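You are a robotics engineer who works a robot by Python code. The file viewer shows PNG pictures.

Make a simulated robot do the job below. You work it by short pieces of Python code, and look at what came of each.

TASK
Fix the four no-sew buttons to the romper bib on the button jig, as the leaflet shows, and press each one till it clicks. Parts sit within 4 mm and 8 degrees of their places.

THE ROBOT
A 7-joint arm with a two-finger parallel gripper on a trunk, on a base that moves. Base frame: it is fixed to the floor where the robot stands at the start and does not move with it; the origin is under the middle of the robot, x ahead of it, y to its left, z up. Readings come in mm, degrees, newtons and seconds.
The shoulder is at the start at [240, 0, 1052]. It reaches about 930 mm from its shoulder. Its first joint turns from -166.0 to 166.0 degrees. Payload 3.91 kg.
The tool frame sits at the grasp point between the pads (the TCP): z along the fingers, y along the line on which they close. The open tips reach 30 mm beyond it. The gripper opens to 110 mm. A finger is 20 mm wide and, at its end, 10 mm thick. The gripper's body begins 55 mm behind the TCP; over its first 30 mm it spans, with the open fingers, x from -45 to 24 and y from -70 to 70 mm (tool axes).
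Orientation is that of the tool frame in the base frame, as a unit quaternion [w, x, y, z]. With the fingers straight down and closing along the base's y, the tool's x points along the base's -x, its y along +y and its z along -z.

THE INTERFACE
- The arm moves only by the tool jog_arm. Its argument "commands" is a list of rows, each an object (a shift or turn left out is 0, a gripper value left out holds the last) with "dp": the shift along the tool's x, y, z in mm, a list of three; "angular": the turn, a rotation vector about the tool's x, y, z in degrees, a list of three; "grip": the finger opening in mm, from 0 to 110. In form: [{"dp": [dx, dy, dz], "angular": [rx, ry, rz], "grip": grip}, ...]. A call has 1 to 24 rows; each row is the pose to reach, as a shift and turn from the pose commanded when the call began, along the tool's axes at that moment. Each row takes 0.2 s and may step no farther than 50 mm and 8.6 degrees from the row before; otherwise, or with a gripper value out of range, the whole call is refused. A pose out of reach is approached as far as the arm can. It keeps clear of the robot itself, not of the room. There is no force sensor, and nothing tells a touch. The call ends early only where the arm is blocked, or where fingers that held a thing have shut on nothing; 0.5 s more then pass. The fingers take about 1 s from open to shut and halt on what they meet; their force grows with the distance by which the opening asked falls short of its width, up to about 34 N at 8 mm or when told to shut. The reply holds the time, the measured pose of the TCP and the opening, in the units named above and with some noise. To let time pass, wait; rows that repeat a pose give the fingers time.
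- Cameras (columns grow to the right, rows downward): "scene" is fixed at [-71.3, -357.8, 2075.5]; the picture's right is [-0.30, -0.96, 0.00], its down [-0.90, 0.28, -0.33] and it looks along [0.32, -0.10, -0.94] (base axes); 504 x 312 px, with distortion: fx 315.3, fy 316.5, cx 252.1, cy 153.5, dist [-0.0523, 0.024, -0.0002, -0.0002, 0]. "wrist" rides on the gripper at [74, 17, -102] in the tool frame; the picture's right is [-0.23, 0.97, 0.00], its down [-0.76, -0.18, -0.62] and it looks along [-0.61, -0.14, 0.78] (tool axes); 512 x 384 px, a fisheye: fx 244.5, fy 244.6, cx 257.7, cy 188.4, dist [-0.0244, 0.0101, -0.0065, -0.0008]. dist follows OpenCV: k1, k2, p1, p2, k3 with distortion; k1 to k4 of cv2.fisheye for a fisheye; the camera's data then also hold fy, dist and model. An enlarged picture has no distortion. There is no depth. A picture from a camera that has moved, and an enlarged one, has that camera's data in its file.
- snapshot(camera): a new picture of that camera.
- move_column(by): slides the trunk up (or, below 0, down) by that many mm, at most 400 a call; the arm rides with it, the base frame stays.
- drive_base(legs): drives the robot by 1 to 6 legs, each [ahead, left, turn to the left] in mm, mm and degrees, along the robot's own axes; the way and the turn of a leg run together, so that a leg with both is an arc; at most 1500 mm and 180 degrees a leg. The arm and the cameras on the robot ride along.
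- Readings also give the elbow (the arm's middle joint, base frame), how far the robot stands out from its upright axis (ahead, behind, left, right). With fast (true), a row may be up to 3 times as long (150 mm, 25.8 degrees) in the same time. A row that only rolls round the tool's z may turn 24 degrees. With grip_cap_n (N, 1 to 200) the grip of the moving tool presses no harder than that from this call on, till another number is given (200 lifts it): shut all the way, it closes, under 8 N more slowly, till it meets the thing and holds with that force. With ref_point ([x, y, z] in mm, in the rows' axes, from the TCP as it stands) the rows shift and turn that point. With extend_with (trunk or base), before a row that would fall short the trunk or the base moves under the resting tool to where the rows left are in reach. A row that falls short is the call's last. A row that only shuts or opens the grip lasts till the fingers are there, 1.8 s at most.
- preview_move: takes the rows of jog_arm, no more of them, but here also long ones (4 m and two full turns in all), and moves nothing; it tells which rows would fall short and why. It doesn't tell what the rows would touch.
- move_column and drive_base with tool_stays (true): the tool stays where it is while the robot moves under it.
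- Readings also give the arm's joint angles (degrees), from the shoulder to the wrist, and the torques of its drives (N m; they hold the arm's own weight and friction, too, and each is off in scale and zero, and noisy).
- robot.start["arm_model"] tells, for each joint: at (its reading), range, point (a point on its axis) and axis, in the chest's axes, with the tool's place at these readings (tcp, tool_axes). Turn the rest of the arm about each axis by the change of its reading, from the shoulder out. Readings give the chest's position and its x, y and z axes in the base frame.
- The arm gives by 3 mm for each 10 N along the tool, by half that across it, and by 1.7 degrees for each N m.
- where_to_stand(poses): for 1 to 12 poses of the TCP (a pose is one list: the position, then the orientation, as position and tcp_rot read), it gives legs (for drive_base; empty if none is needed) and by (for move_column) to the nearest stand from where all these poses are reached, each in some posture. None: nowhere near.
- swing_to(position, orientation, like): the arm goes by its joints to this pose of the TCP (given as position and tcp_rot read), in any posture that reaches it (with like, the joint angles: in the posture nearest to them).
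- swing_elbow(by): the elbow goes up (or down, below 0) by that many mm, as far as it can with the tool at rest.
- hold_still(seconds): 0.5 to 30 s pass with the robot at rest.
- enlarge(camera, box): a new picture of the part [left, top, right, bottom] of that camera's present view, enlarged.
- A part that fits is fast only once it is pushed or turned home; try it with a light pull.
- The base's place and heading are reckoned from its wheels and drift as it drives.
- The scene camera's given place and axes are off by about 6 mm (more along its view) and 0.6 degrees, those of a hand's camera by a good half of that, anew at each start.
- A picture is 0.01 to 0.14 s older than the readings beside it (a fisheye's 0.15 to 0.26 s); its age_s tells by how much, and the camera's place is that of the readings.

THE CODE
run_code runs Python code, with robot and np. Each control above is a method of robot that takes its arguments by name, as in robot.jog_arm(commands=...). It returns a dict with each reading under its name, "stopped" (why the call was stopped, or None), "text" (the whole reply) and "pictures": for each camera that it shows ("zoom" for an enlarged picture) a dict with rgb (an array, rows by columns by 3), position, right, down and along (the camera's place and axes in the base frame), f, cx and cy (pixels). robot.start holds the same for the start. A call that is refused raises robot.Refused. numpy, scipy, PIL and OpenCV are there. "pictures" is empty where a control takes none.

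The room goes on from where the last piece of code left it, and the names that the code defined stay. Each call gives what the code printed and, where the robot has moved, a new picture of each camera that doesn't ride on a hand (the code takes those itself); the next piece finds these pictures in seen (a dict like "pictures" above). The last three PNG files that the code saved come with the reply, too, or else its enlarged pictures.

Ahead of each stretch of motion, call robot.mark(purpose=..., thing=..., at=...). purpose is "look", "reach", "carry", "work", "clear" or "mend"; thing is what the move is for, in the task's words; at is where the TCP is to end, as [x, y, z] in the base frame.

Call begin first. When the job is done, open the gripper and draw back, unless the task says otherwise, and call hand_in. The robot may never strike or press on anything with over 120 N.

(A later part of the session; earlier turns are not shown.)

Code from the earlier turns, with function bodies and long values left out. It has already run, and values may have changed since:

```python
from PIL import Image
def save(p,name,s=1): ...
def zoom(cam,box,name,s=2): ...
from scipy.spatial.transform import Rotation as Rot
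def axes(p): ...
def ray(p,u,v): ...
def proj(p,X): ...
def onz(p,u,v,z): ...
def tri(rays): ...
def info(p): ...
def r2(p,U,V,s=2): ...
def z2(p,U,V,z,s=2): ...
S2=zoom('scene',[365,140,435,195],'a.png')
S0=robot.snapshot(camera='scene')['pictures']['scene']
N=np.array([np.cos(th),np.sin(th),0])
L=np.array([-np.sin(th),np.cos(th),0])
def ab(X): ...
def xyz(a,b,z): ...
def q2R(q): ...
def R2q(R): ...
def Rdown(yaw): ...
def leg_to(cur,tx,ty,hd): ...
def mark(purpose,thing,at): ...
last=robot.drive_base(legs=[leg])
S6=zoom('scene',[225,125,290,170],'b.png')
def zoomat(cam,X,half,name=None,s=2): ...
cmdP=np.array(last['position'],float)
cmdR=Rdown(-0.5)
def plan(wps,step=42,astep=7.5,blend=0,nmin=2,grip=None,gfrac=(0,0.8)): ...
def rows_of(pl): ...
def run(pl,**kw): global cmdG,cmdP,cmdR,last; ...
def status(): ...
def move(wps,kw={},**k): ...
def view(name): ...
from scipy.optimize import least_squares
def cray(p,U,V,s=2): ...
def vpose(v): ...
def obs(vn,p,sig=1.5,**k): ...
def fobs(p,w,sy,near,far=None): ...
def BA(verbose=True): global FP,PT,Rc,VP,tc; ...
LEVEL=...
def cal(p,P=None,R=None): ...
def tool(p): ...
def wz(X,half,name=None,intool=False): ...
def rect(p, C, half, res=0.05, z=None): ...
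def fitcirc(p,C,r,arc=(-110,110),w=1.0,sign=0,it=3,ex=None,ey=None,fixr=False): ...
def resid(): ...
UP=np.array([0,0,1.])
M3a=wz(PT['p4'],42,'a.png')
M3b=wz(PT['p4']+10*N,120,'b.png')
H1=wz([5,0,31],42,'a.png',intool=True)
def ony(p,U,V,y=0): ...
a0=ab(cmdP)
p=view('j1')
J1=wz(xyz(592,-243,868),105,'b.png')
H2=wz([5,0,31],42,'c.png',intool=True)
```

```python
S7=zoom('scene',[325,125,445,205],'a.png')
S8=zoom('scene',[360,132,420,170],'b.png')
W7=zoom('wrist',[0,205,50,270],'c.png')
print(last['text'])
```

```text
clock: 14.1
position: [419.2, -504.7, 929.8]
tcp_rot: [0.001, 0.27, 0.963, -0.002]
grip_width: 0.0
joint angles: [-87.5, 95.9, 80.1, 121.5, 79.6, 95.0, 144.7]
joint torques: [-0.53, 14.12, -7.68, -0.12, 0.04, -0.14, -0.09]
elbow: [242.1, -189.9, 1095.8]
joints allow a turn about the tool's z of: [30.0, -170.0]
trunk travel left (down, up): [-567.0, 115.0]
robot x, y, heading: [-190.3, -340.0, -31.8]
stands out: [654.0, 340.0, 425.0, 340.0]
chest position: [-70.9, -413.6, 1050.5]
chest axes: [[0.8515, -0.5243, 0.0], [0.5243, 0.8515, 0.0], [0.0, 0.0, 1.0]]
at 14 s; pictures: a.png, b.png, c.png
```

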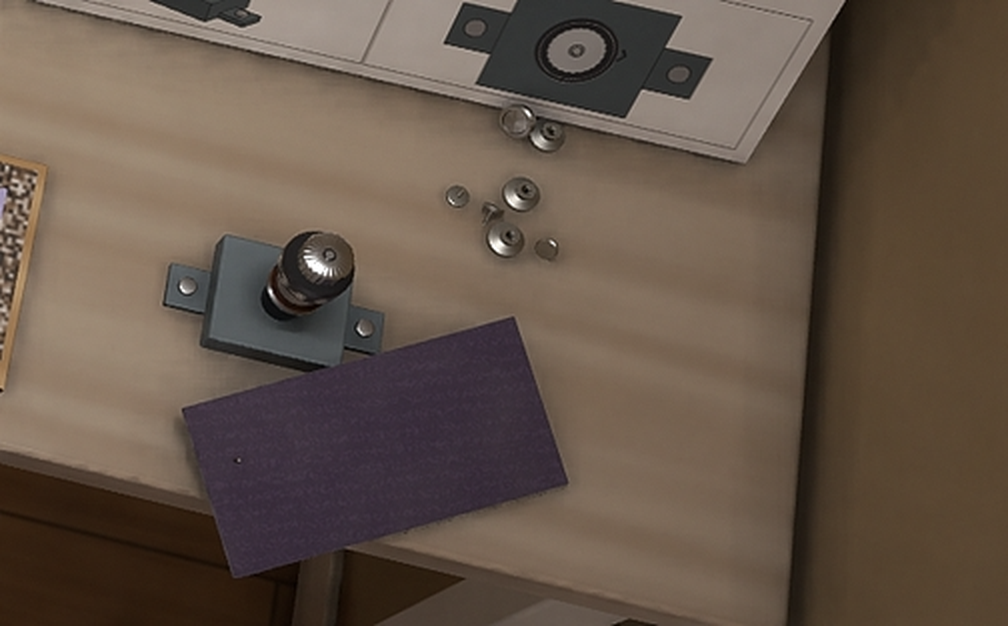

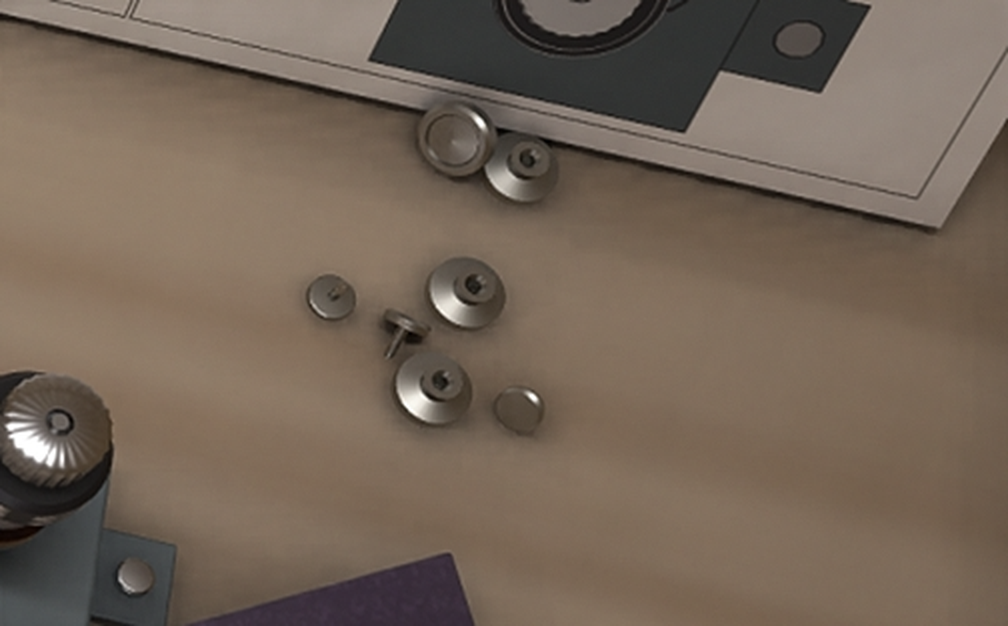

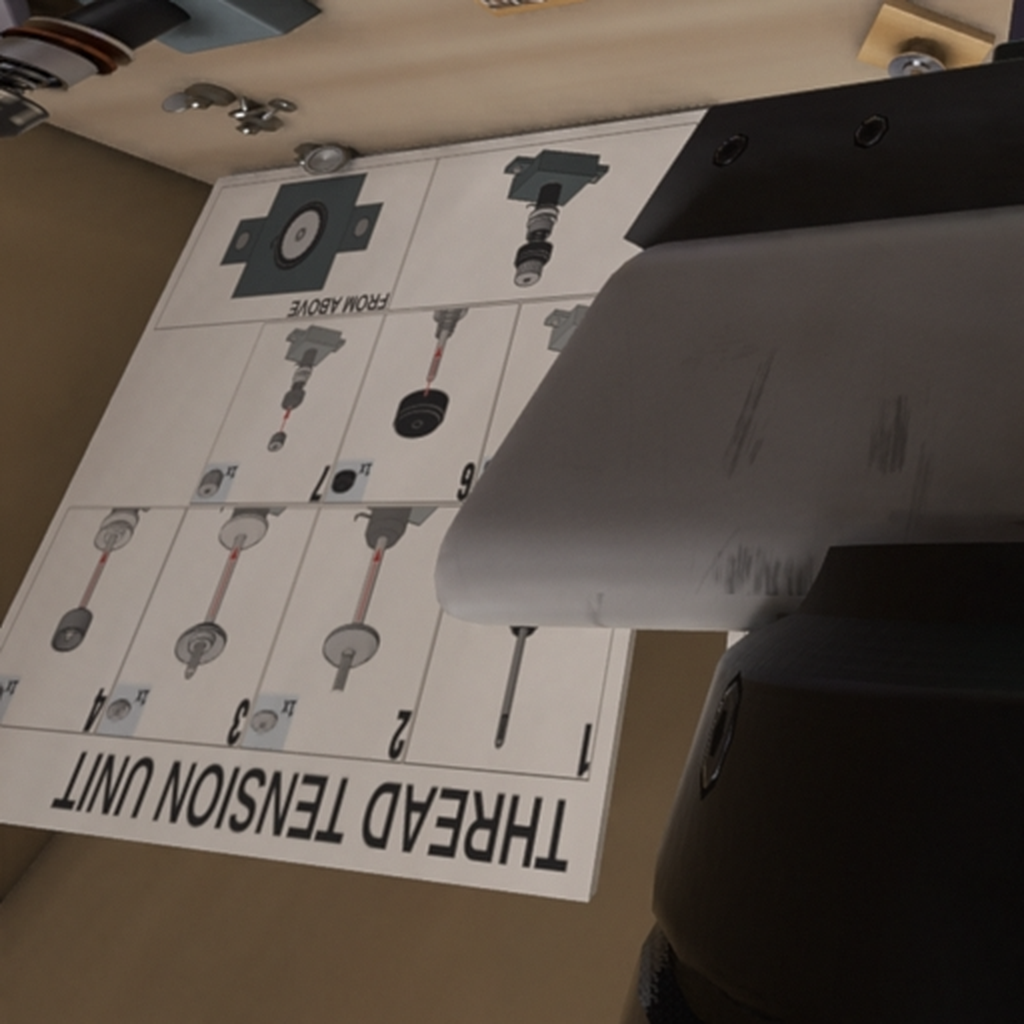

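```python
def enh(p,box=None,g=0.5,s=4,lo=None,hi=None):
    a=p['rgb'].astype(float)
    if box: a=a[box[1]:box[3],box[0]:box[2]]
    lo=np.percentile(a,0.2) if lo is None else lo; hi=np.percentile(a,99) if hi is None else hi
    a=(np.clip((a-lo)/(hi-lo),0,1)**g*255).astype(np.uint8)
    return Image.fromarray(a).resize((a.shape[1]*s,a.shape[0]*s),Image.BICUBIC)
A=Image.new('RGB',(1600,800));A.paste(enh(M3a,(155,160,355,360)),(0,0));A.paste(enh(H1,(148,160,348,360)),(800,0));A.save('a.png')
S9=zoom('scene',[335,160,400,202],'b.png')
print(info(M3a),info(H1))
obs('j1',J1,sNR=(443,549),sNL=(641,496),sFR=(500,783),sFL=(752,729),jNR=(243,474),jNL=(778,317),jFL=(851,776),jFR=(455,856))
BA();resid()
q=cal(H2,*VP['j1']); C,r,e=fitcirc(q,PT['sFL'],6.8,arc=(-180,180),sign=1);print(ab(C),r,e)
```

```text
{'position': array([  -2.7, -956.6,  989. ]), 'right': array([0.7 , 0.72, 0.  ]), 'down': array([ 0.56, -0.55,  0.62]), 'along': array([ 0.45, -0.43, -0.78]), 'f': 1403.2, 'cx': 229.3, 'cy': 525.7, 'age_s': 0.227} {'position': array([  -2.7, -956.7,  989. ]), 'right': array([0.7 , 0.72, 0.  ]), 'down': array([ 0.56, -0.55,  0.62]), 'along': array([ 0.45, -0.43, -0.78]), 'f': 1401.1, 'cx': 222.8, 'cy': 525.6, 'age_s': 0.231}
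cost 19.0166525593492 97 mount [  73.9    13.11 -100.36] [0.21 0.05 0.18] sd [0.32 0.28 0.44 0.09 0.12 0.06] finger [-0.3   0.05 -0.02]
d [-0.9  -0.3   0.28 -0.11  0.05  0.07] 
j1 [ 0.32 -0.44  0.21 -0.02  0.01  0.05] (array([0.3 , 2.  , 0.26]), array([ 0.21, -0.19,  0.11]))
m1 [ 0.42  0.47 -0.75  0.06  0.01 -0.04] (array([ 0.65, -0.14, -2.1 ]), array([-0.3 ,  0.28, -0.03]))
m2 [ 0.11  0.14  0.55 -0.01 -0.05 -0.04] (array([ 0.2 , -0.59,  0.2 ]), array([-0.26,  0.06,  0.02]))
m3 [-0.08  0.15 -0.16  0.01  0.01  0.02] (array([ 0.09,  0.31, -1.  ]), array([-0.25,  0.11, -0.07]))
s [-1.32 -5.02 -0.18  0.    0.01 -0.01] 
c2 [ 650.55 -831.24  861.23]; c3 [ 616.92 -813.01  861.23]; c4 [ 596.74 -849.21  861.25]; jFL [ 629.5  -197.74  865.71]; jFR [ 628.99 -297.82  865.69]; jNL [ 545.5  -197.15  865.69]; jNR [ 544.77 -297.44  865.7 ]; jNRb [ 544.75 -297.78  846.36]; mNL [ 539.61 -807.07  852.3 ]; mNR [ 554.46 -895.66  852.29]; p3 [ 629.77 -860.71  855.4 ]; p3t [ 629.48 -860.8   864.68]; p4 [ 563.36 -837.68  855.42]; p4t [ 563.15 -837.66  864.68]; sFL [ 613.51 -217.66  865.69]; sFR [ 613.04 -278.1   865.69]; sNL [ 564.97 -227.42  865.7 ]; sNR [ 564.68 -267.68  865.71]; 
[ 613.86 -217.63  865.69] 6.698603855872044 0.05096473690059433
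at 14 s; pictures: a.png, b.png
```

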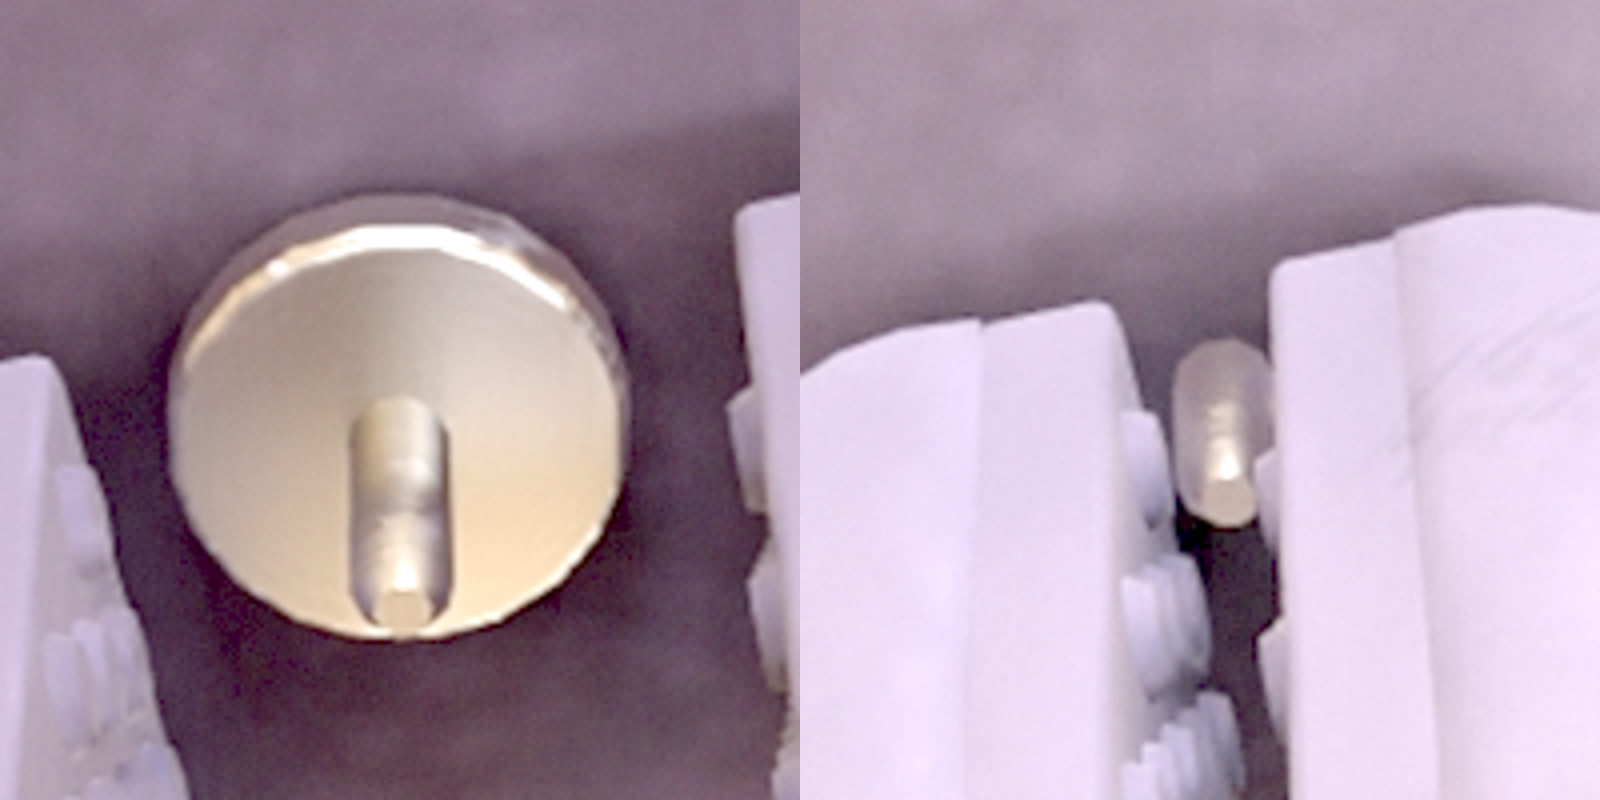

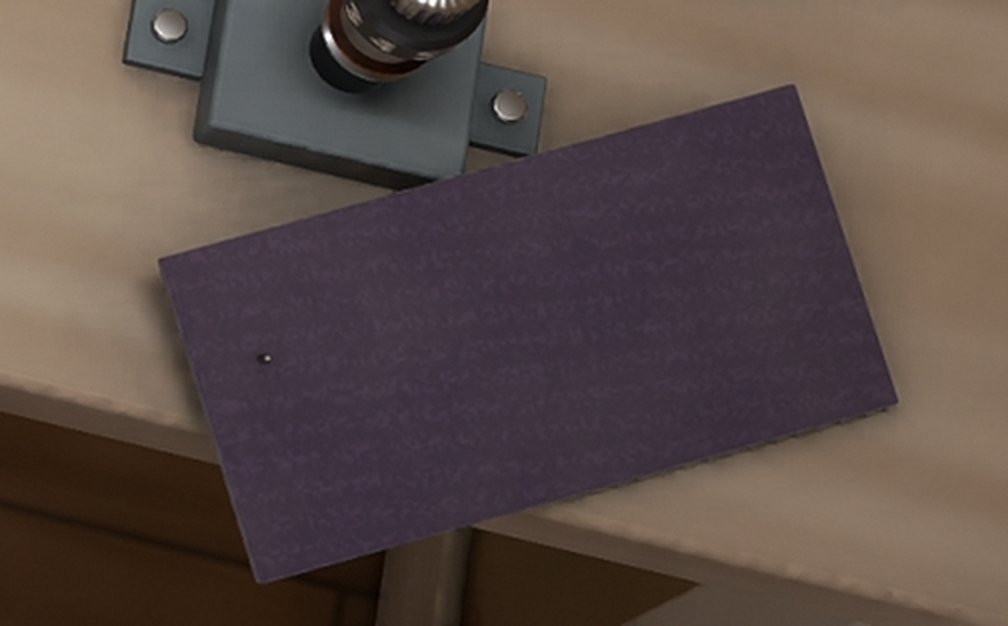

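```python
SO=[(S6,(419,177),'sFL'),(S6,(614,225),'sFR'),(S6,(411,332),'sNL'),(S6,(543,364),'sNR'),(S6,(368,116),'jFL'),(S6,(691,193),'jFR'),(S6,(296,371),'jNL'),(S6,(627,451),'jNR'),
(S2,(468,506),'p4'),(S2,(550,347),'p3'),(S2,(517,423),'c4'),(S2,(420,347),'c3'),(S2,(480,272),'c2'),(S2,(369,549),'mNL'),(S2,(628,571),'mNR')]
A0=axes(S0);P0=S0['position']
def res(x):
    A=Rot.from_rotvec(x[3:],degrees=True).as_matrix()@A0; r=[x[:3]/9,x[3:]/.7]
    for p,uv,n in SO:
        c=A.T@(PT[n]-P0-x[:3]); d=cray(p,*uv); r.append((c[:2]/c[2]-d[:2]/d[2])/0.0005)
    return np.concatenate(r)
s=least_squares(res,np.zeros(6)); print(s.x,s.fun[6:]); SX=s.x
def scal(p):
    A=Rot.from_rotvec(SX[3:],degrees=True).as_matrix()@A0; q=dict(p); q.update(position=P0+SX[:3],right=A[:,0],down=A[:,1],along=A[:,2]); return q
ZT=848
MAT0=np.array([z2(scal(S2),*uv,852) for uv in [(369,549),(628,571),(590,86),(344,66)]]); print('mat0',[ab(x) for x in MAT0],ab(MAT0.mean(0)))
MAT1=np.array([z2(scal(S9),*uv,z) for uv,z in [((160,259),857),((260,582),857),((898,402),852),((795,85),852)]]); print('mat1',[ab(x) for x in MAT1],ab(MAT1.mean(0)))
print('stuck pin',ab(z2(scal(S9),266,358,859)))
for n,uv,z in [('edge1',(0,375),848),('edge2',(950,600),848),('unitNL',(196,143),848),('unitNR',(455,192),848),('flNR',(537,155),851),('flFR',(547,77),851),('flNL',(124,62),851)]: print(n,ab(z2(scal(S9),*uv,z)))
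for n,uv,z in [('pinU',(331,297),850),('pinA head',(407,324),854),('pinA tip',(389,357),849),('pinB head',(520,408),854),('cap1',(466,292),851),('cap2',(434,388),851),('cap3',(522,167),852),('cap4',(456,139),858),('leafL',(0,22),848),('leafR',(938,230),848),('knob',(58,420),945)]: print(n,ab(z2(scal(S8),*uv,z)))
for n,(u,v),z in [('bib',(120,110),866),('penblock',(174,118),880),('tray',(208,116),860),('board NL',(283,164),852),('board NR',(321,174),852),('board FR',(326,146),852),('board FL',(289,138),852),('disc stand',(283,120),855)]: print(n,ab(onz(scal(S0),u,v,z)))
ims=[robot.enlarge(camera='scene',box=[370,135,410,162])['pictures']['zoom'] for i in range(4)]
p=dict(ims[0]);p['rgb']=np.mean([i['rgb'] for i in ims],0).astype(np.uint8); print(p['f']); enh(p,(100,0,400,313),g=0.8,s=4).save('a.png')
```

```text
[ 1.71 -0.25 10.04 -0.1  -0.24  0.05] [ 0.07  0.65  0.36  0.14  0.1   0.37 -0.01  0.33  0.04 -0.01 -0.02 -0.36 -0.08 -0.73 -0.65 -0.59  0.19  0.29 -0.36  0.46 -0.23 -0.66  0.01 -0.82 -0.24 -0.62
  1.44  1.39 -0.64  0.1 ]
mat0 [array([ 540.39, -806.21,  852.  ]), array([ 554.72, -896.18,  852.  ]), array([ 737.27, -868.24,  852.  ]), array([ 723.01, -778.59,  852.  ])] [ 638.85 -837.31  852.  ]
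mat1 [array([ 541.22, -625.03,  857.  ]), array([ 459.09, -664.06,  857.  ]), array([ 551.76, -826.7 ,  852.  ]), array([ 635.62, -790.28,  852.  ])] [ 546.92 -726.52  854.5 ]
stuck pin [ 519.96 -656.53  859.  ]
edge1 [ 501.08 -589.51  848.  ]
edge2 [ 501.75 -847.02  848.  ]
unitNL [ 579.82 -631.91  848.  ]
unitNR [ 583.19 -703.55  848.  ]
flNR [ 598.24 -723.37  851.  ]
flFR [ 621.57 -723.34  851.  ]
flNL [ 597.27 -608.31  851.  ]
pinU [ 697.79 -753.85  850.  ]
pinA head [ 693.29 -772.12  854.  ]
pinA tip [ 685.47 -770.35  849.  ]
pinB head [ 677.51 -802.3   854.  ]
cap1 [ 707.1  -786.91  851.  ]
cap2 [ 678.95 -781.66  851.  ]
cap3 [ 744.73 -797.08  852.  ]
cap4 [ 745.38 -777.62  858.  ]
leafL [ 754.56 -662.04  848.  ]
leafR [ 755.24 -904.34  848.  ]
knob [ 607.44 -663.47  945.  ]
bib [601.1  369.47 866.  ]
penblock [615.75 121.38 880.  ]
tray [668.4  -10.84 860.  ]
board NL [ 538.16 -370.35  852.  ]
board NR [ 534.13 -529.65  852.  ]
board FR [ 659.28 -529.19  852.  ]
board FL [ 656.7  -370.75  852.  ]
disc stand [ 730.89 -328.53  855.  ]
3623.6
at 14 s; pictures: a.png
```

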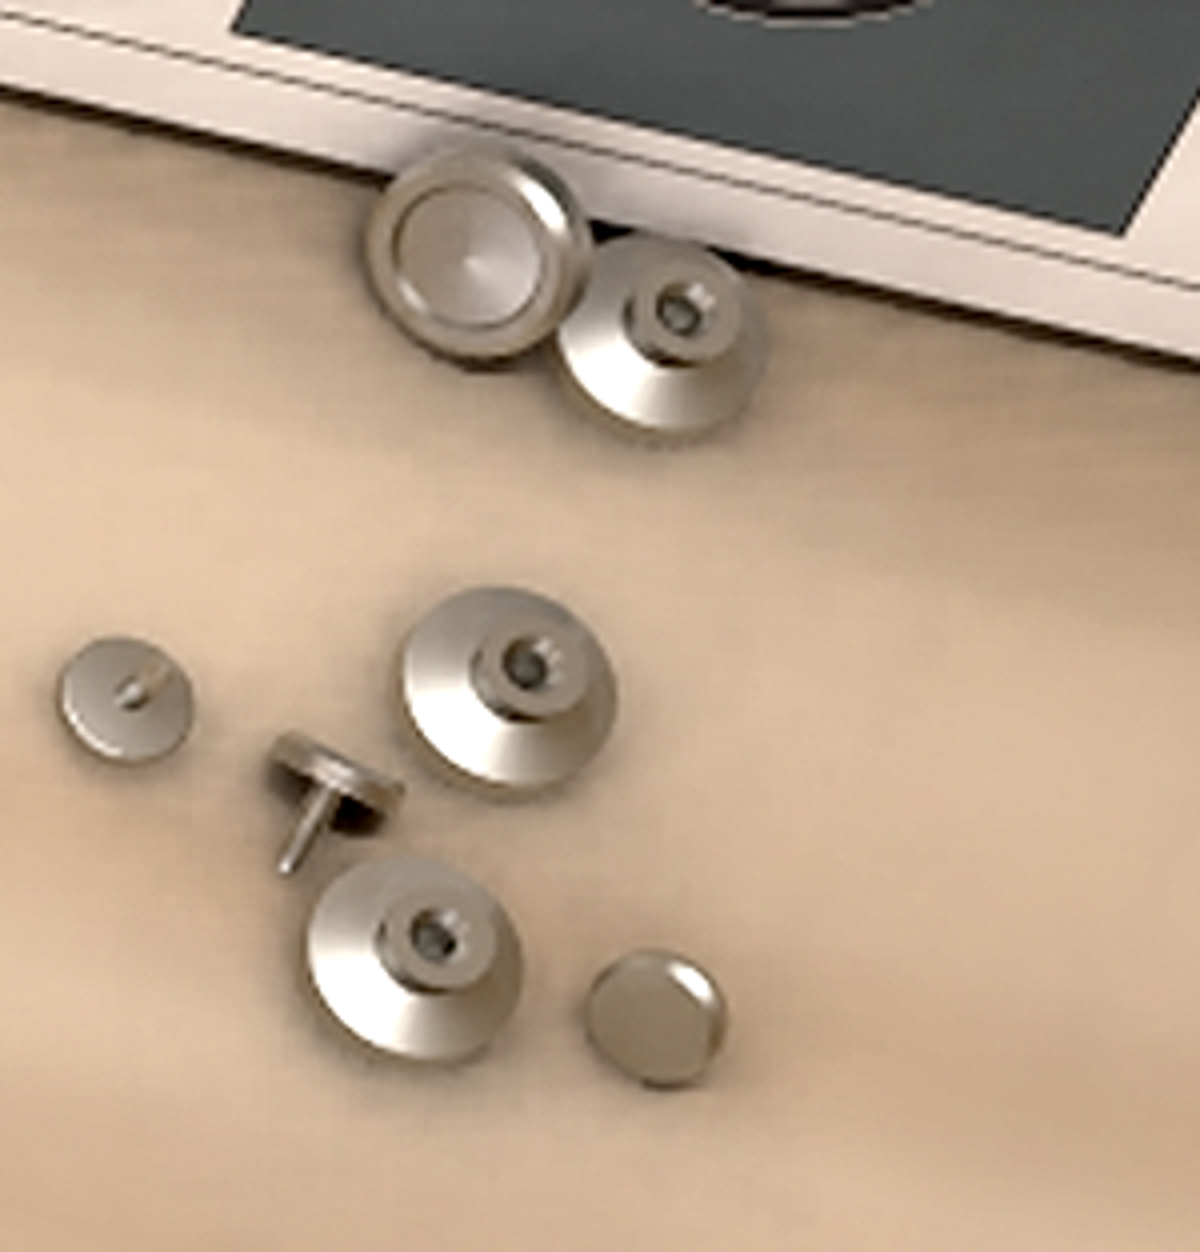

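```python
import time
mark('mend','upright button pin that slid off the mat',xyz(698,-750,882))
move([(xyz(635,-300,985),Rdown(12)),(xyz(685,-640,1010),Rdown(75)),(xyz(698,-745,1000),Rdown(90)),(xyz(698,-752,935),Rdown(90))],blend=25,step=46,grip=60)
p=view('u1'); save(p,'a.png',2)
U1=wz(xyz(700,-778,853),62,'b.png'); U2=wz(xyz(520,-670,853),36,'c.png')
```

```text
t 18.1 cmd [ 698. -752.  935.] meas-cmd [ 0.68  0.41 -1.6 ] rot [-0.11  0.2   0.08] grip 59.4 q [-4.1, 106.4, 95.3, 85.0, 73.0, 86.3, 10.1] tq [-1.27, 18.01, -8.11, -1.01, 0.08, -0.29, -0.06] col [-567.0, 115.0]
cam in cmd tool [  73.09   18.47 -100.3 ] [[-0.2282, -0.7623, -0.6056], [0.9736, -0.1796, -0.1407], [-0.0015, -0.6218, 0.7832]]
at 18 s; pictures: scene, a.png, b.png, c.png
```

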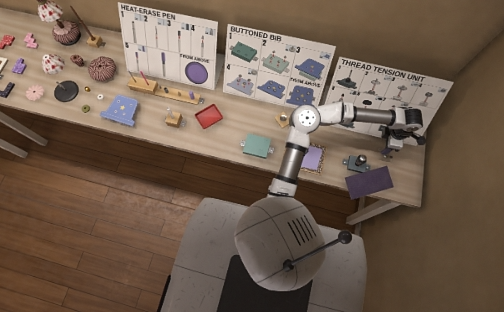

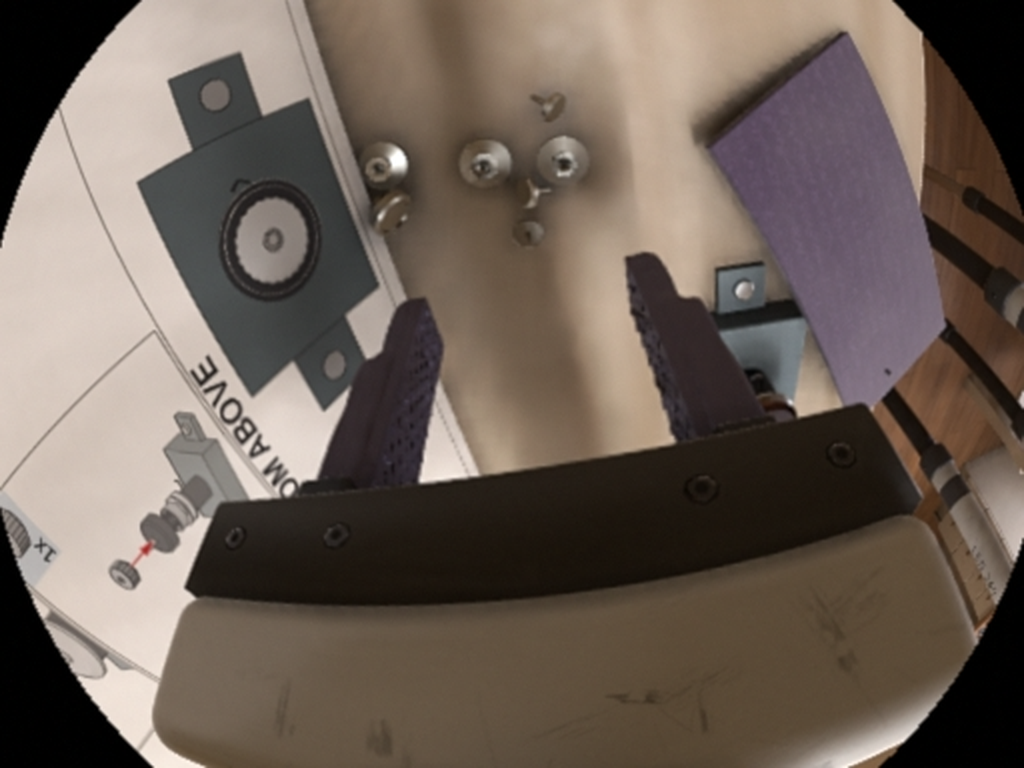

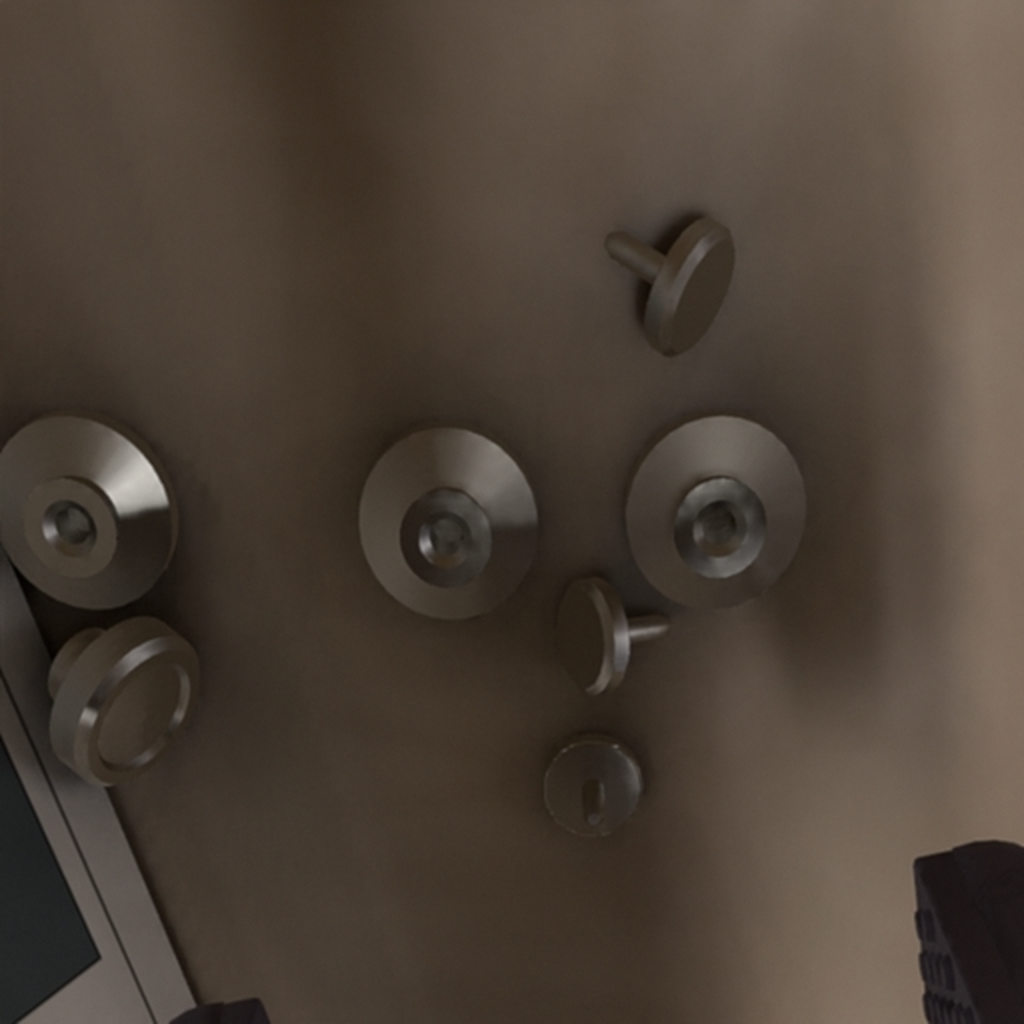

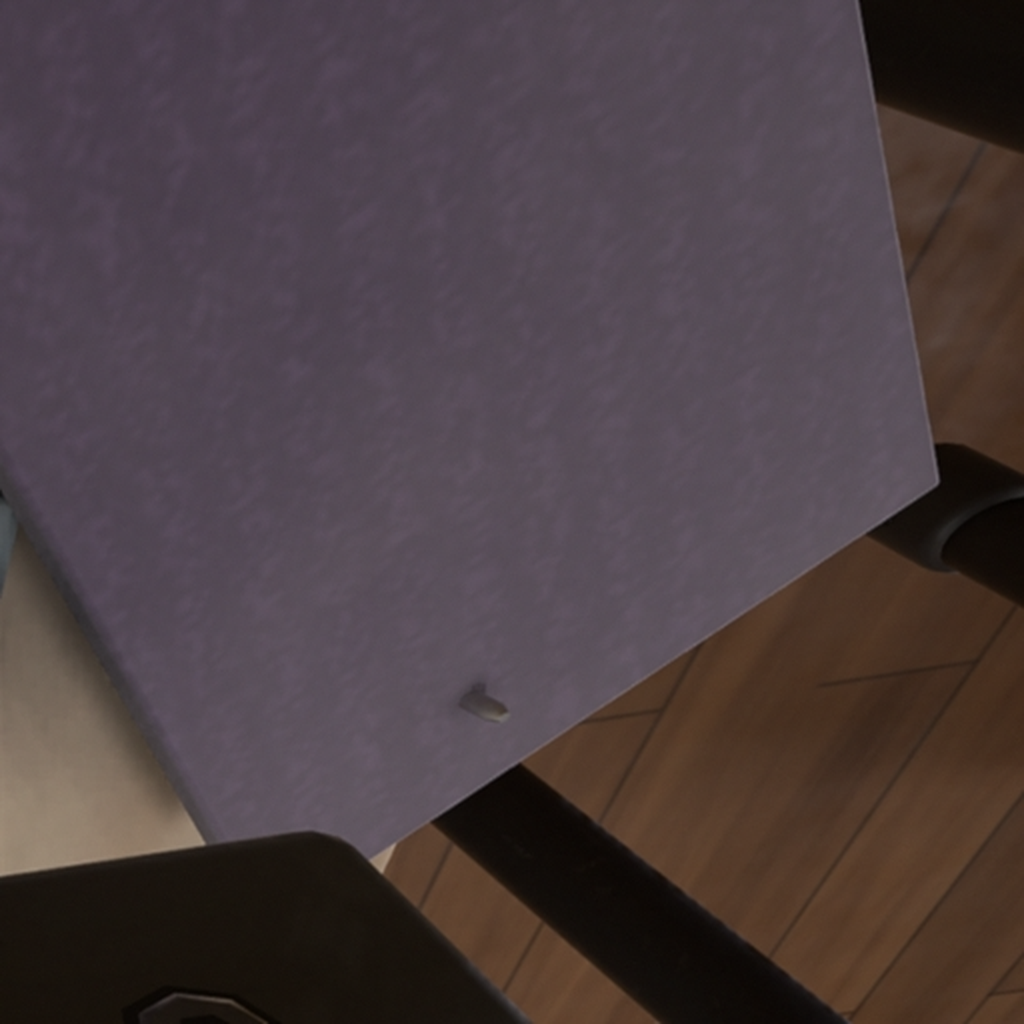

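```python
U3=wz(xyz(698,-760,852),40,'a.png'); U4=wz(xyz(590,-790,853),75,'b.png')
q=cal(U3)
for z in (848,850,852): 
    C0=z2(cal(U1),593,788,z); C,r,e=fitcirc(q,C0,6,sign=-1,ex=L,ey=N); print(ab(C0),ab(C),r,e)
for n,a,pb,b in [('stuck',(268,358),U2,(504,716)),('corner',(260,582),U2,(939,484))]:
    X,e=tri([r2(scal(S9),*a),r2(cal(pb),*b)]);print(n,ab(X),e)
for n,a,b in [('pinU',(331,297),(593,788)),('cap1 top',(477,285),(446,538)),('cap2 top',(444,382),(721,527)),('cap3 top',(532,159),(70,528))]:
    X,e=tri([r2(scal(S8),*a),r2(cal(U1),*b)]);print(n,ab(X),e)
enh(U3,s=2,g=0.7).save('a.png')
```

```text
[ 696.9  -752.25  848.  ] [ 697.13 -752.12  848.  ] 5.960102348021394 0.02957996852811906
[ 696.77 -753.04  850.  ] [ 697.  -752.9  850. ] 5.8954443049471825 0.030472273875022715
[ 696.63 -753.82  852.  ] [ 696.86 -753.69  852.  ] 5.830905348038265 0.02996651049721155
stuck [ 516.24 -654.16  870.68] [0.14656148339839278, 0.14656148339838257]
corner [ 459.71 -665.14  853.96] [0.3413119003050635, 0.34131190030509645]
pinU [ 696.88 -753.46  851.44] [0.24633736175114376, 0.2463373617512037]
cap1 top [ 705.49 -786.45  859.52] [0.20037633212002962, 0.2003763321200532]
cap2 top [ 677.28 -780.96  859.54] [0.09594509081183433, 0.0959450908117816]
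cap3 top [ 743.3  -796.46  859.94] [0.27506806003099155, 0.27506806003096756]
at 18 s; pictures: b.png, a.png
```

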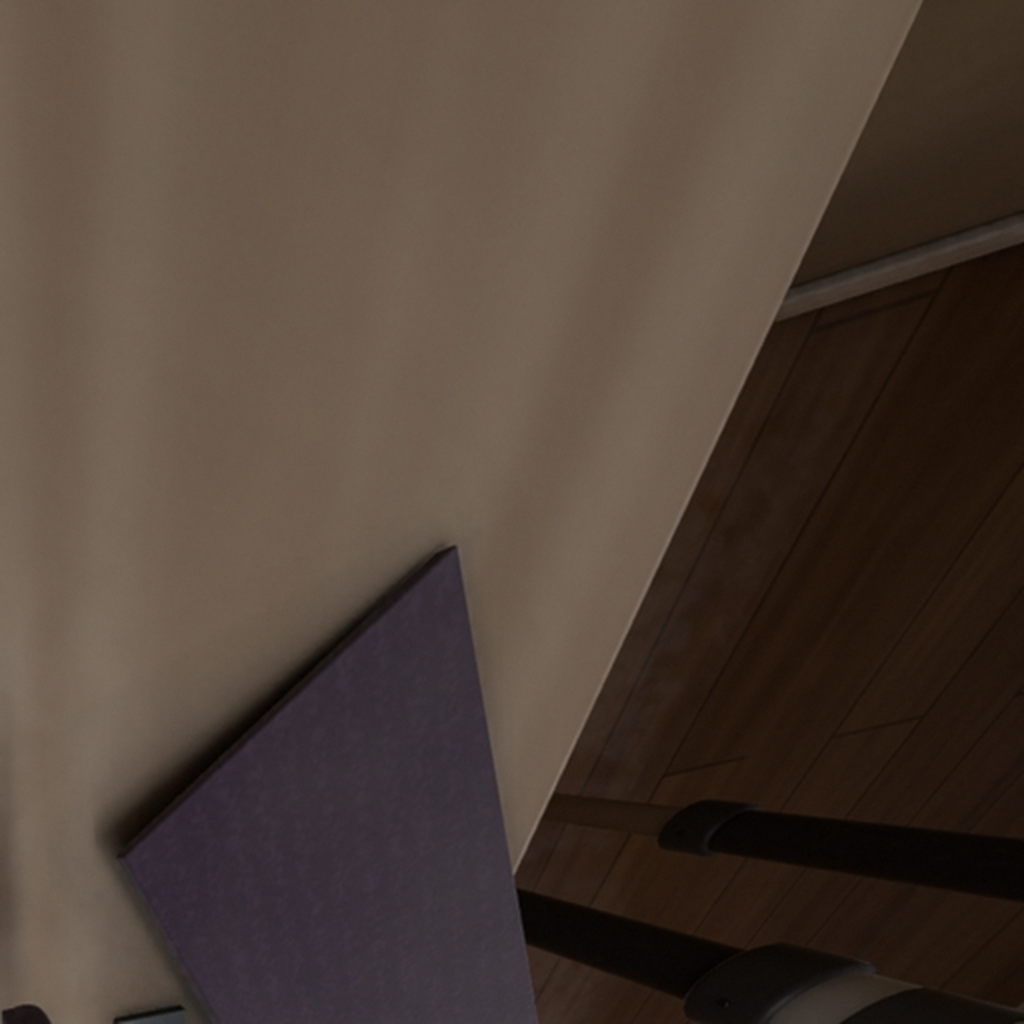

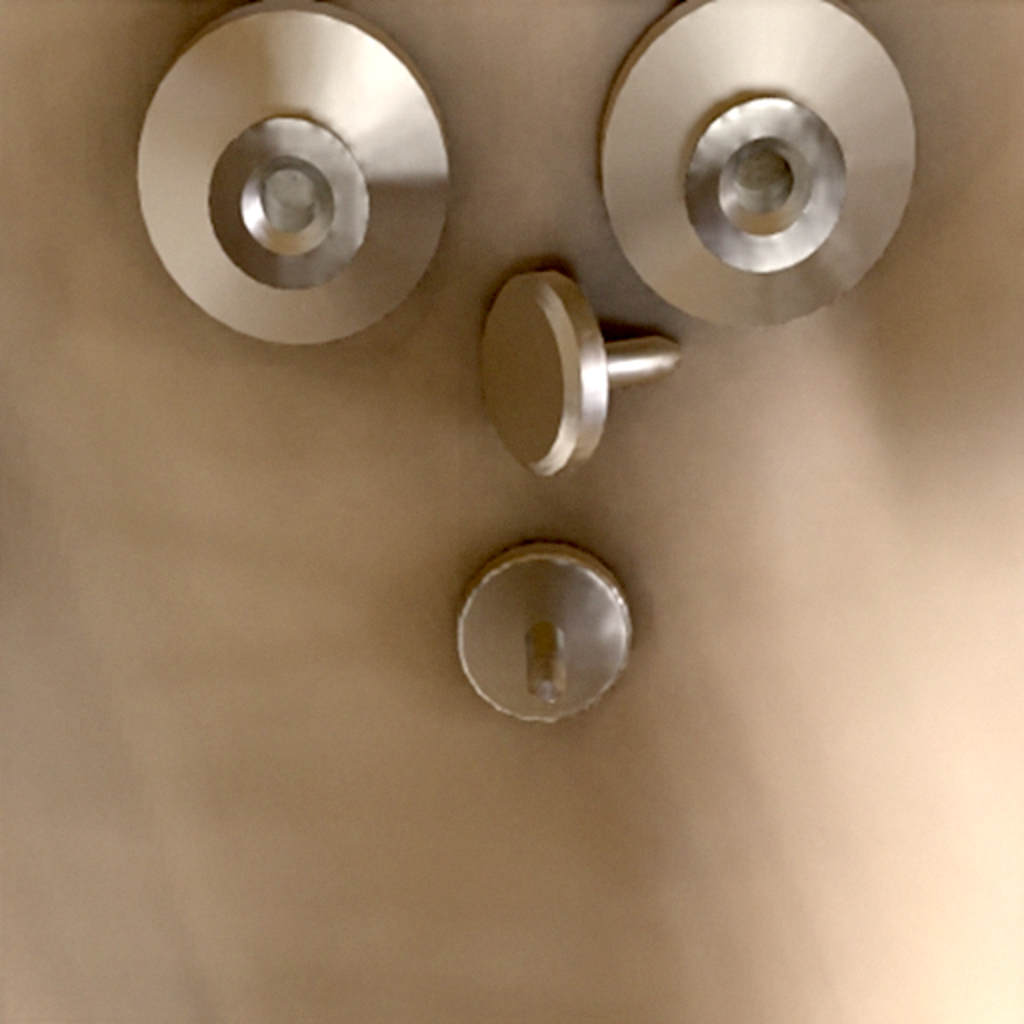

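```python
for n,a,pb,b in [('cornerNR',(898,402),U4,(457,547)),('cornerFR',(795,85),U4,(122,857))]:
    X,e=tri([r2(scal(S9),*a),r2(cal(pb),*b)]);print(n,ab(X),e)
obs('u1',U3,pU=(545,640),pUt=(547,691),k1=(288,203),k2=(767,186),pAt=(678,353))
obs('u1',U1,k3=(70,528),pBt=(609,242))
obs('u1',U4,m2NR=(457,547),m2FR=(122,857))
print(ab(z2(cal(U3),545,640,851)))
move([(xyz(696.6,-749.8,896),Rdown(90))],step=20,grip=14)
p=view('u2')
U5=wz(xyz(697,-762,852),45); enh(U5,s=2,g=0.7).save('a.png')
U6=wz(xyz(695,-780,852),100); enh(U6,s=2,g=0.7).save('b.png')
U7=wz(xyz(590,-805,856),60); enh(U7,s=2,g=0.7).save('c.png')
```

```text
cornerNR [ 550.66 -825.41  855.21] [0.027043421869202, 0.027043421869206677]
cornerFR [ 627.17 -782.72  872.6 ] [0.09083971332356963, 0.09083971332352898]
[ 696.72 -753.24  851.  ]
t 19.4 cmd [ 696.6 -749.8  896. ] meas-cmd [ 1.05  0.28 -1.4 ] rot [-0.26 -0.01  0.18] grip 43.4 q [-4.3, 103.7, 97.7, 86.5, 75.5, 83.4, 9.4] tq [-1.39, 18.2, -8.91, -1.55, -0.06, -0.1, 0.03] col [-567.0, 115.0]
cam in cmd tool [  72.95   18.03 -100.4 ] [[-0.2285, -0.7614, -0.6066], [0.9735, -0.1811, -0.1393], [-0.0038, -0.6224, 0.7827]]
at 20 s; pictures: scene, a.png, b.png, c.png
```

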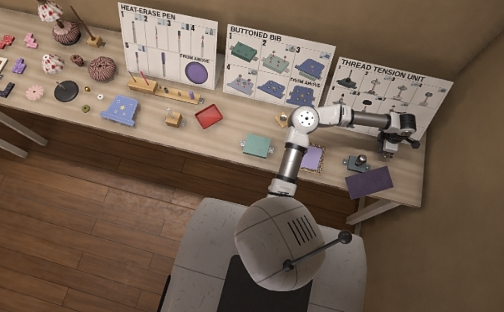

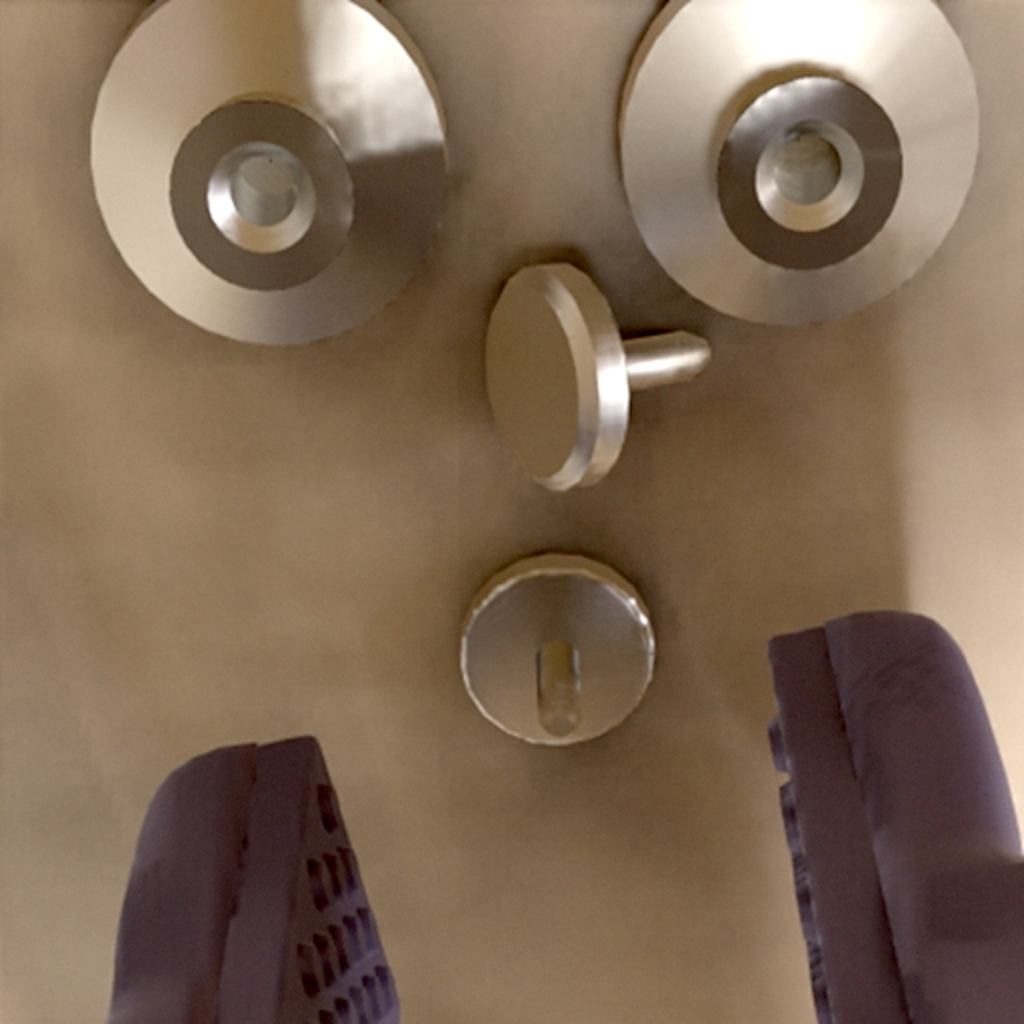

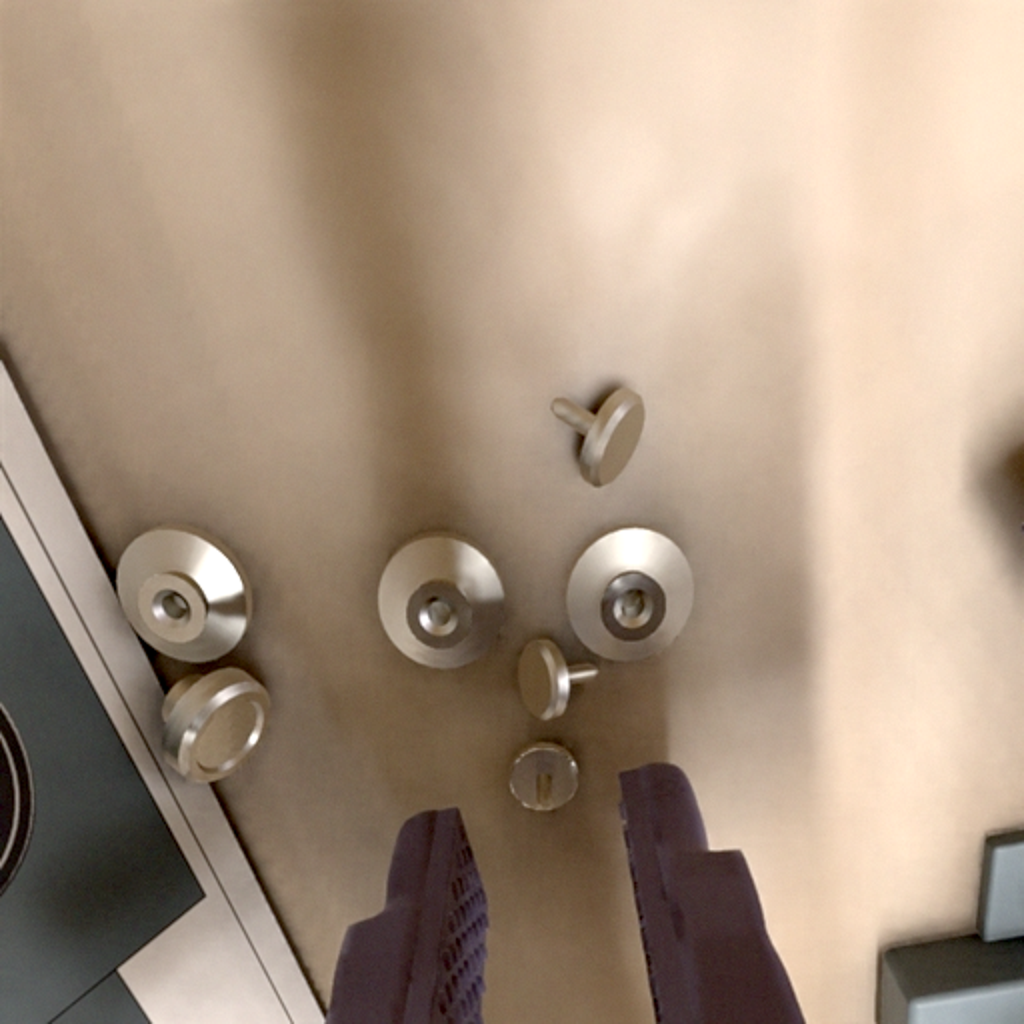

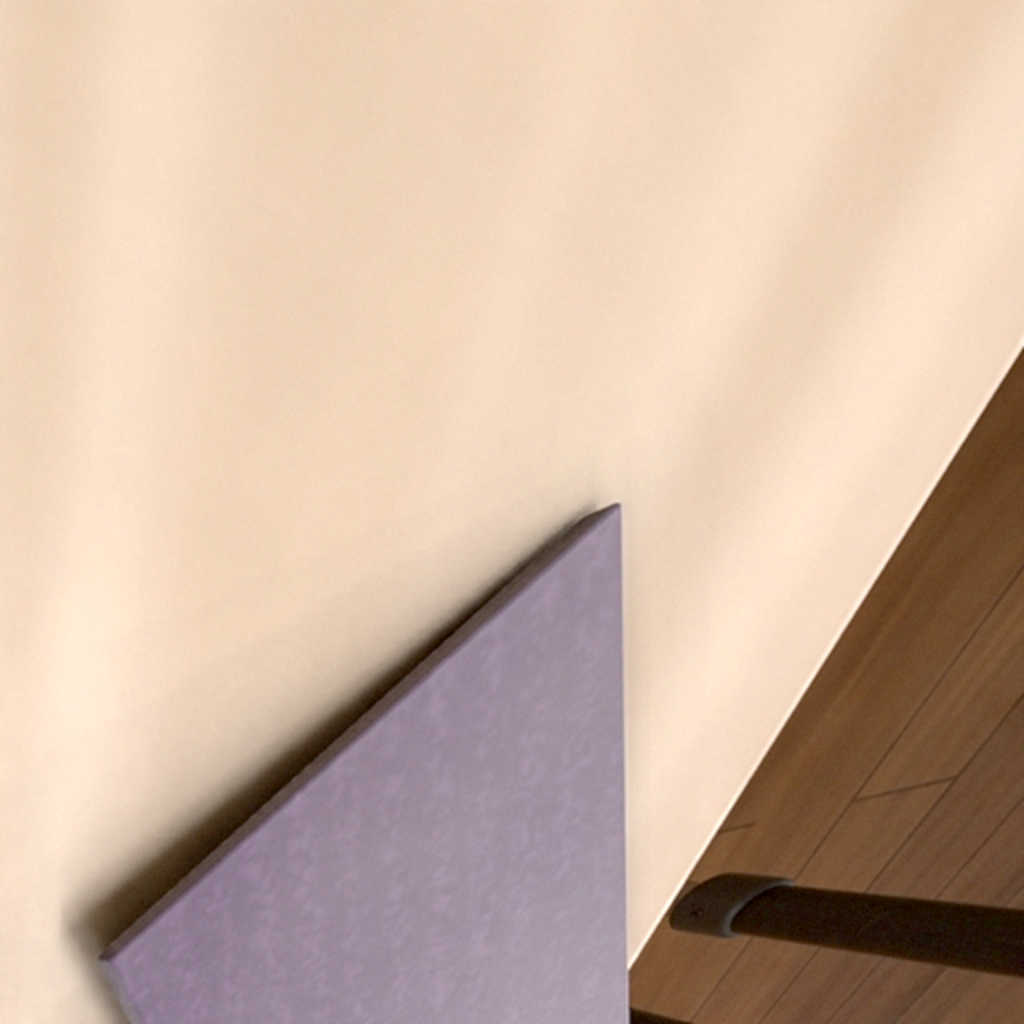

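```python
obs('u2',U5,pU=(557,656),pUt=(560,719),k1=(261,196),k2=(810,174),pAt=(706,350))
obs('u2',U6,k3=(171,607),pBt=(555,405))
obs('u2',U7,m2NR=(620,504),m2FR=(104,961))
LEVEL+=[['k1','k2','k3']]
BA();resid()
def intool(X,v): return VP[v][1].T@(X-VP[v][0])
print(intool(PT['pU'],'u2'),intool(PT['pUt'],'u2'))
for v,p in [('u1',U3),('u2',U5)]:
    C,r,e=fitcirc(cal(p,*VP[v]),PT['pU'],6,sign=-1,ex=L,ey=N); print(ab(C),r,e)
    C,r,e=fitcirc(cal(p,*VP[v]),PT['k2'],4.6,arc=(-180,180),ex=L,ey=N,w=.5); print(ab(C),r,e)
    C,r,e=fitcirc(cal(p,*VP[v]),PT['k2'],2.7,arc=(-180,180),ex=L,ey=N,w=.4); print(ab(C),r,e)
    C,r,e=fitcirc(cal(p,*VP[v]),PT['k2']-6*UP,9.5,arc=(-90,90),ex=L,ey=N,w=.6,sign=-1); print(ab(C),r,e)
p=wz([5,0,31],42,'a.png',intool=True)
```

```text
cost 20.913664187350015 109 mount [  73.89   13.1  -100.37] [0.2  0.05 0.17] sd [0.32 0.28 0.44 0.09 0.12 0.06] finger [-0.3   0.05 -0.02]
d [-0.89 -0.31  0.28 -0.12  0.05  0.07] 
j1 [ 0.31 -0.44  0.2  -0.02  0.01  0.05] (array([0.3 , 2.  , 0.26]), array([ 0.21, -0.19,  0.11]))
m1 [ 0.42  0.46 -0.75  0.06  0.01 -0.04] (array([ 0.65, -0.14, -2.1 ]), array([-0.3 ,  0.28, -0.03]))
m2 [ 0.1   0.15  0.54 -0.01 -0.05 -0.04] (array([ 0.2 , -0.59,  0.2 ]), array([-0.26,  0.06,  0.02]))
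m3 [-0.08  0.16 -0.17  0.01  0.01  0.02] (array([ 0.08,  0.32, -1.01]), array([-0.25,  0.11, -0.07]))
s [-1.29 -5.04 -0.17  0.    0.01 -0.01] 
u1 [-0.36 -0.07 -0.01 -0.01  0.01  0.  ] (array([-0.65,  0.29, -1.75]), array([-0.12,  0.16,  0.13]))
u2 [ 0.36  0.07  0.01  0.   -0.01 -0.  ] (array([ 0.22,  0.86, -1.54]), array([-0.24,  0.  ,  0.2 ]))
c2 [ 650.55 -831.24  861.22]; c3 [ 616.92 -813.    861.22]; c4 [ 596.74 -849.21  861.23]; jFL [ 629.49 -197.74  865.7 ]; jFR [ 628.98 -297.81  865.69]; jNL [ 545.49 -197.15  865.68]; jNR [ 544.76 -297.43  865.7 ]; jNRb [ 544.75 -297.78  846.36]; k1 [ 705.29 -786.42  857.86]; k2 [ 676.9  -780.76  857.86]; k3 [ 743.44 -796.56  857.86]; m2FR [ 624.68 -780.9   865.98]; m2NR [ 548.31 -825.81  852.35]; mNL [ 539.6  -807.07  852.29]; mNR [ 554.45 -895.66  852.28]; p3 [ 629.77 -860.7   855.39]; p3t [ 629.47 -860.8   864.66]; p4 [ 563.36 -837.68  855.41]; p4t [ 563.15 -837.66  864.66]; pAt [ 683.89 -769.95  849.73]; pBt [ 682.95 -807.3   848.58]; pU [ 696.58 -752.63  848.75]; pUt [ 696.76 -751.69  855.41]; sFL [ 613.5  -217.65  865.69]; sFR [ 613.03 -278.1   865.69]; sNL [ 564.96 -227.42  865.7 ]; sNR [ 564.68 -267.67  865.7 ]; 
[ 3.69  0.03 45.71] [ 2.74 -0.11 39.05]
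[ 696.79 -752.69  848.75] 5.934537947409714 0.029414497699172593
[ 677.   -780.74  857.86] 4.864395649513417 0.025866393683251054
[ 677.01 -780.73  857.86] 2.801336091172333 0.0133189781533547
[ 676.97 -780.58  851.86] 9.670270493154378 0.013983855385124144
[ 696.62 -752.56  848.75] 6.132309047062399 0.026166803153132356
[ 676.95 -780.71  857.86] 4.8635762493149794 0.014142817653367779
[ 676.95 -780.7   857.86] 2.8223473181804857 0.013141867398522855
[ 676.91 -780.5   851.86] 9.682999708882265 0.013908136451391329
at 20 s; pictures: a.png
```

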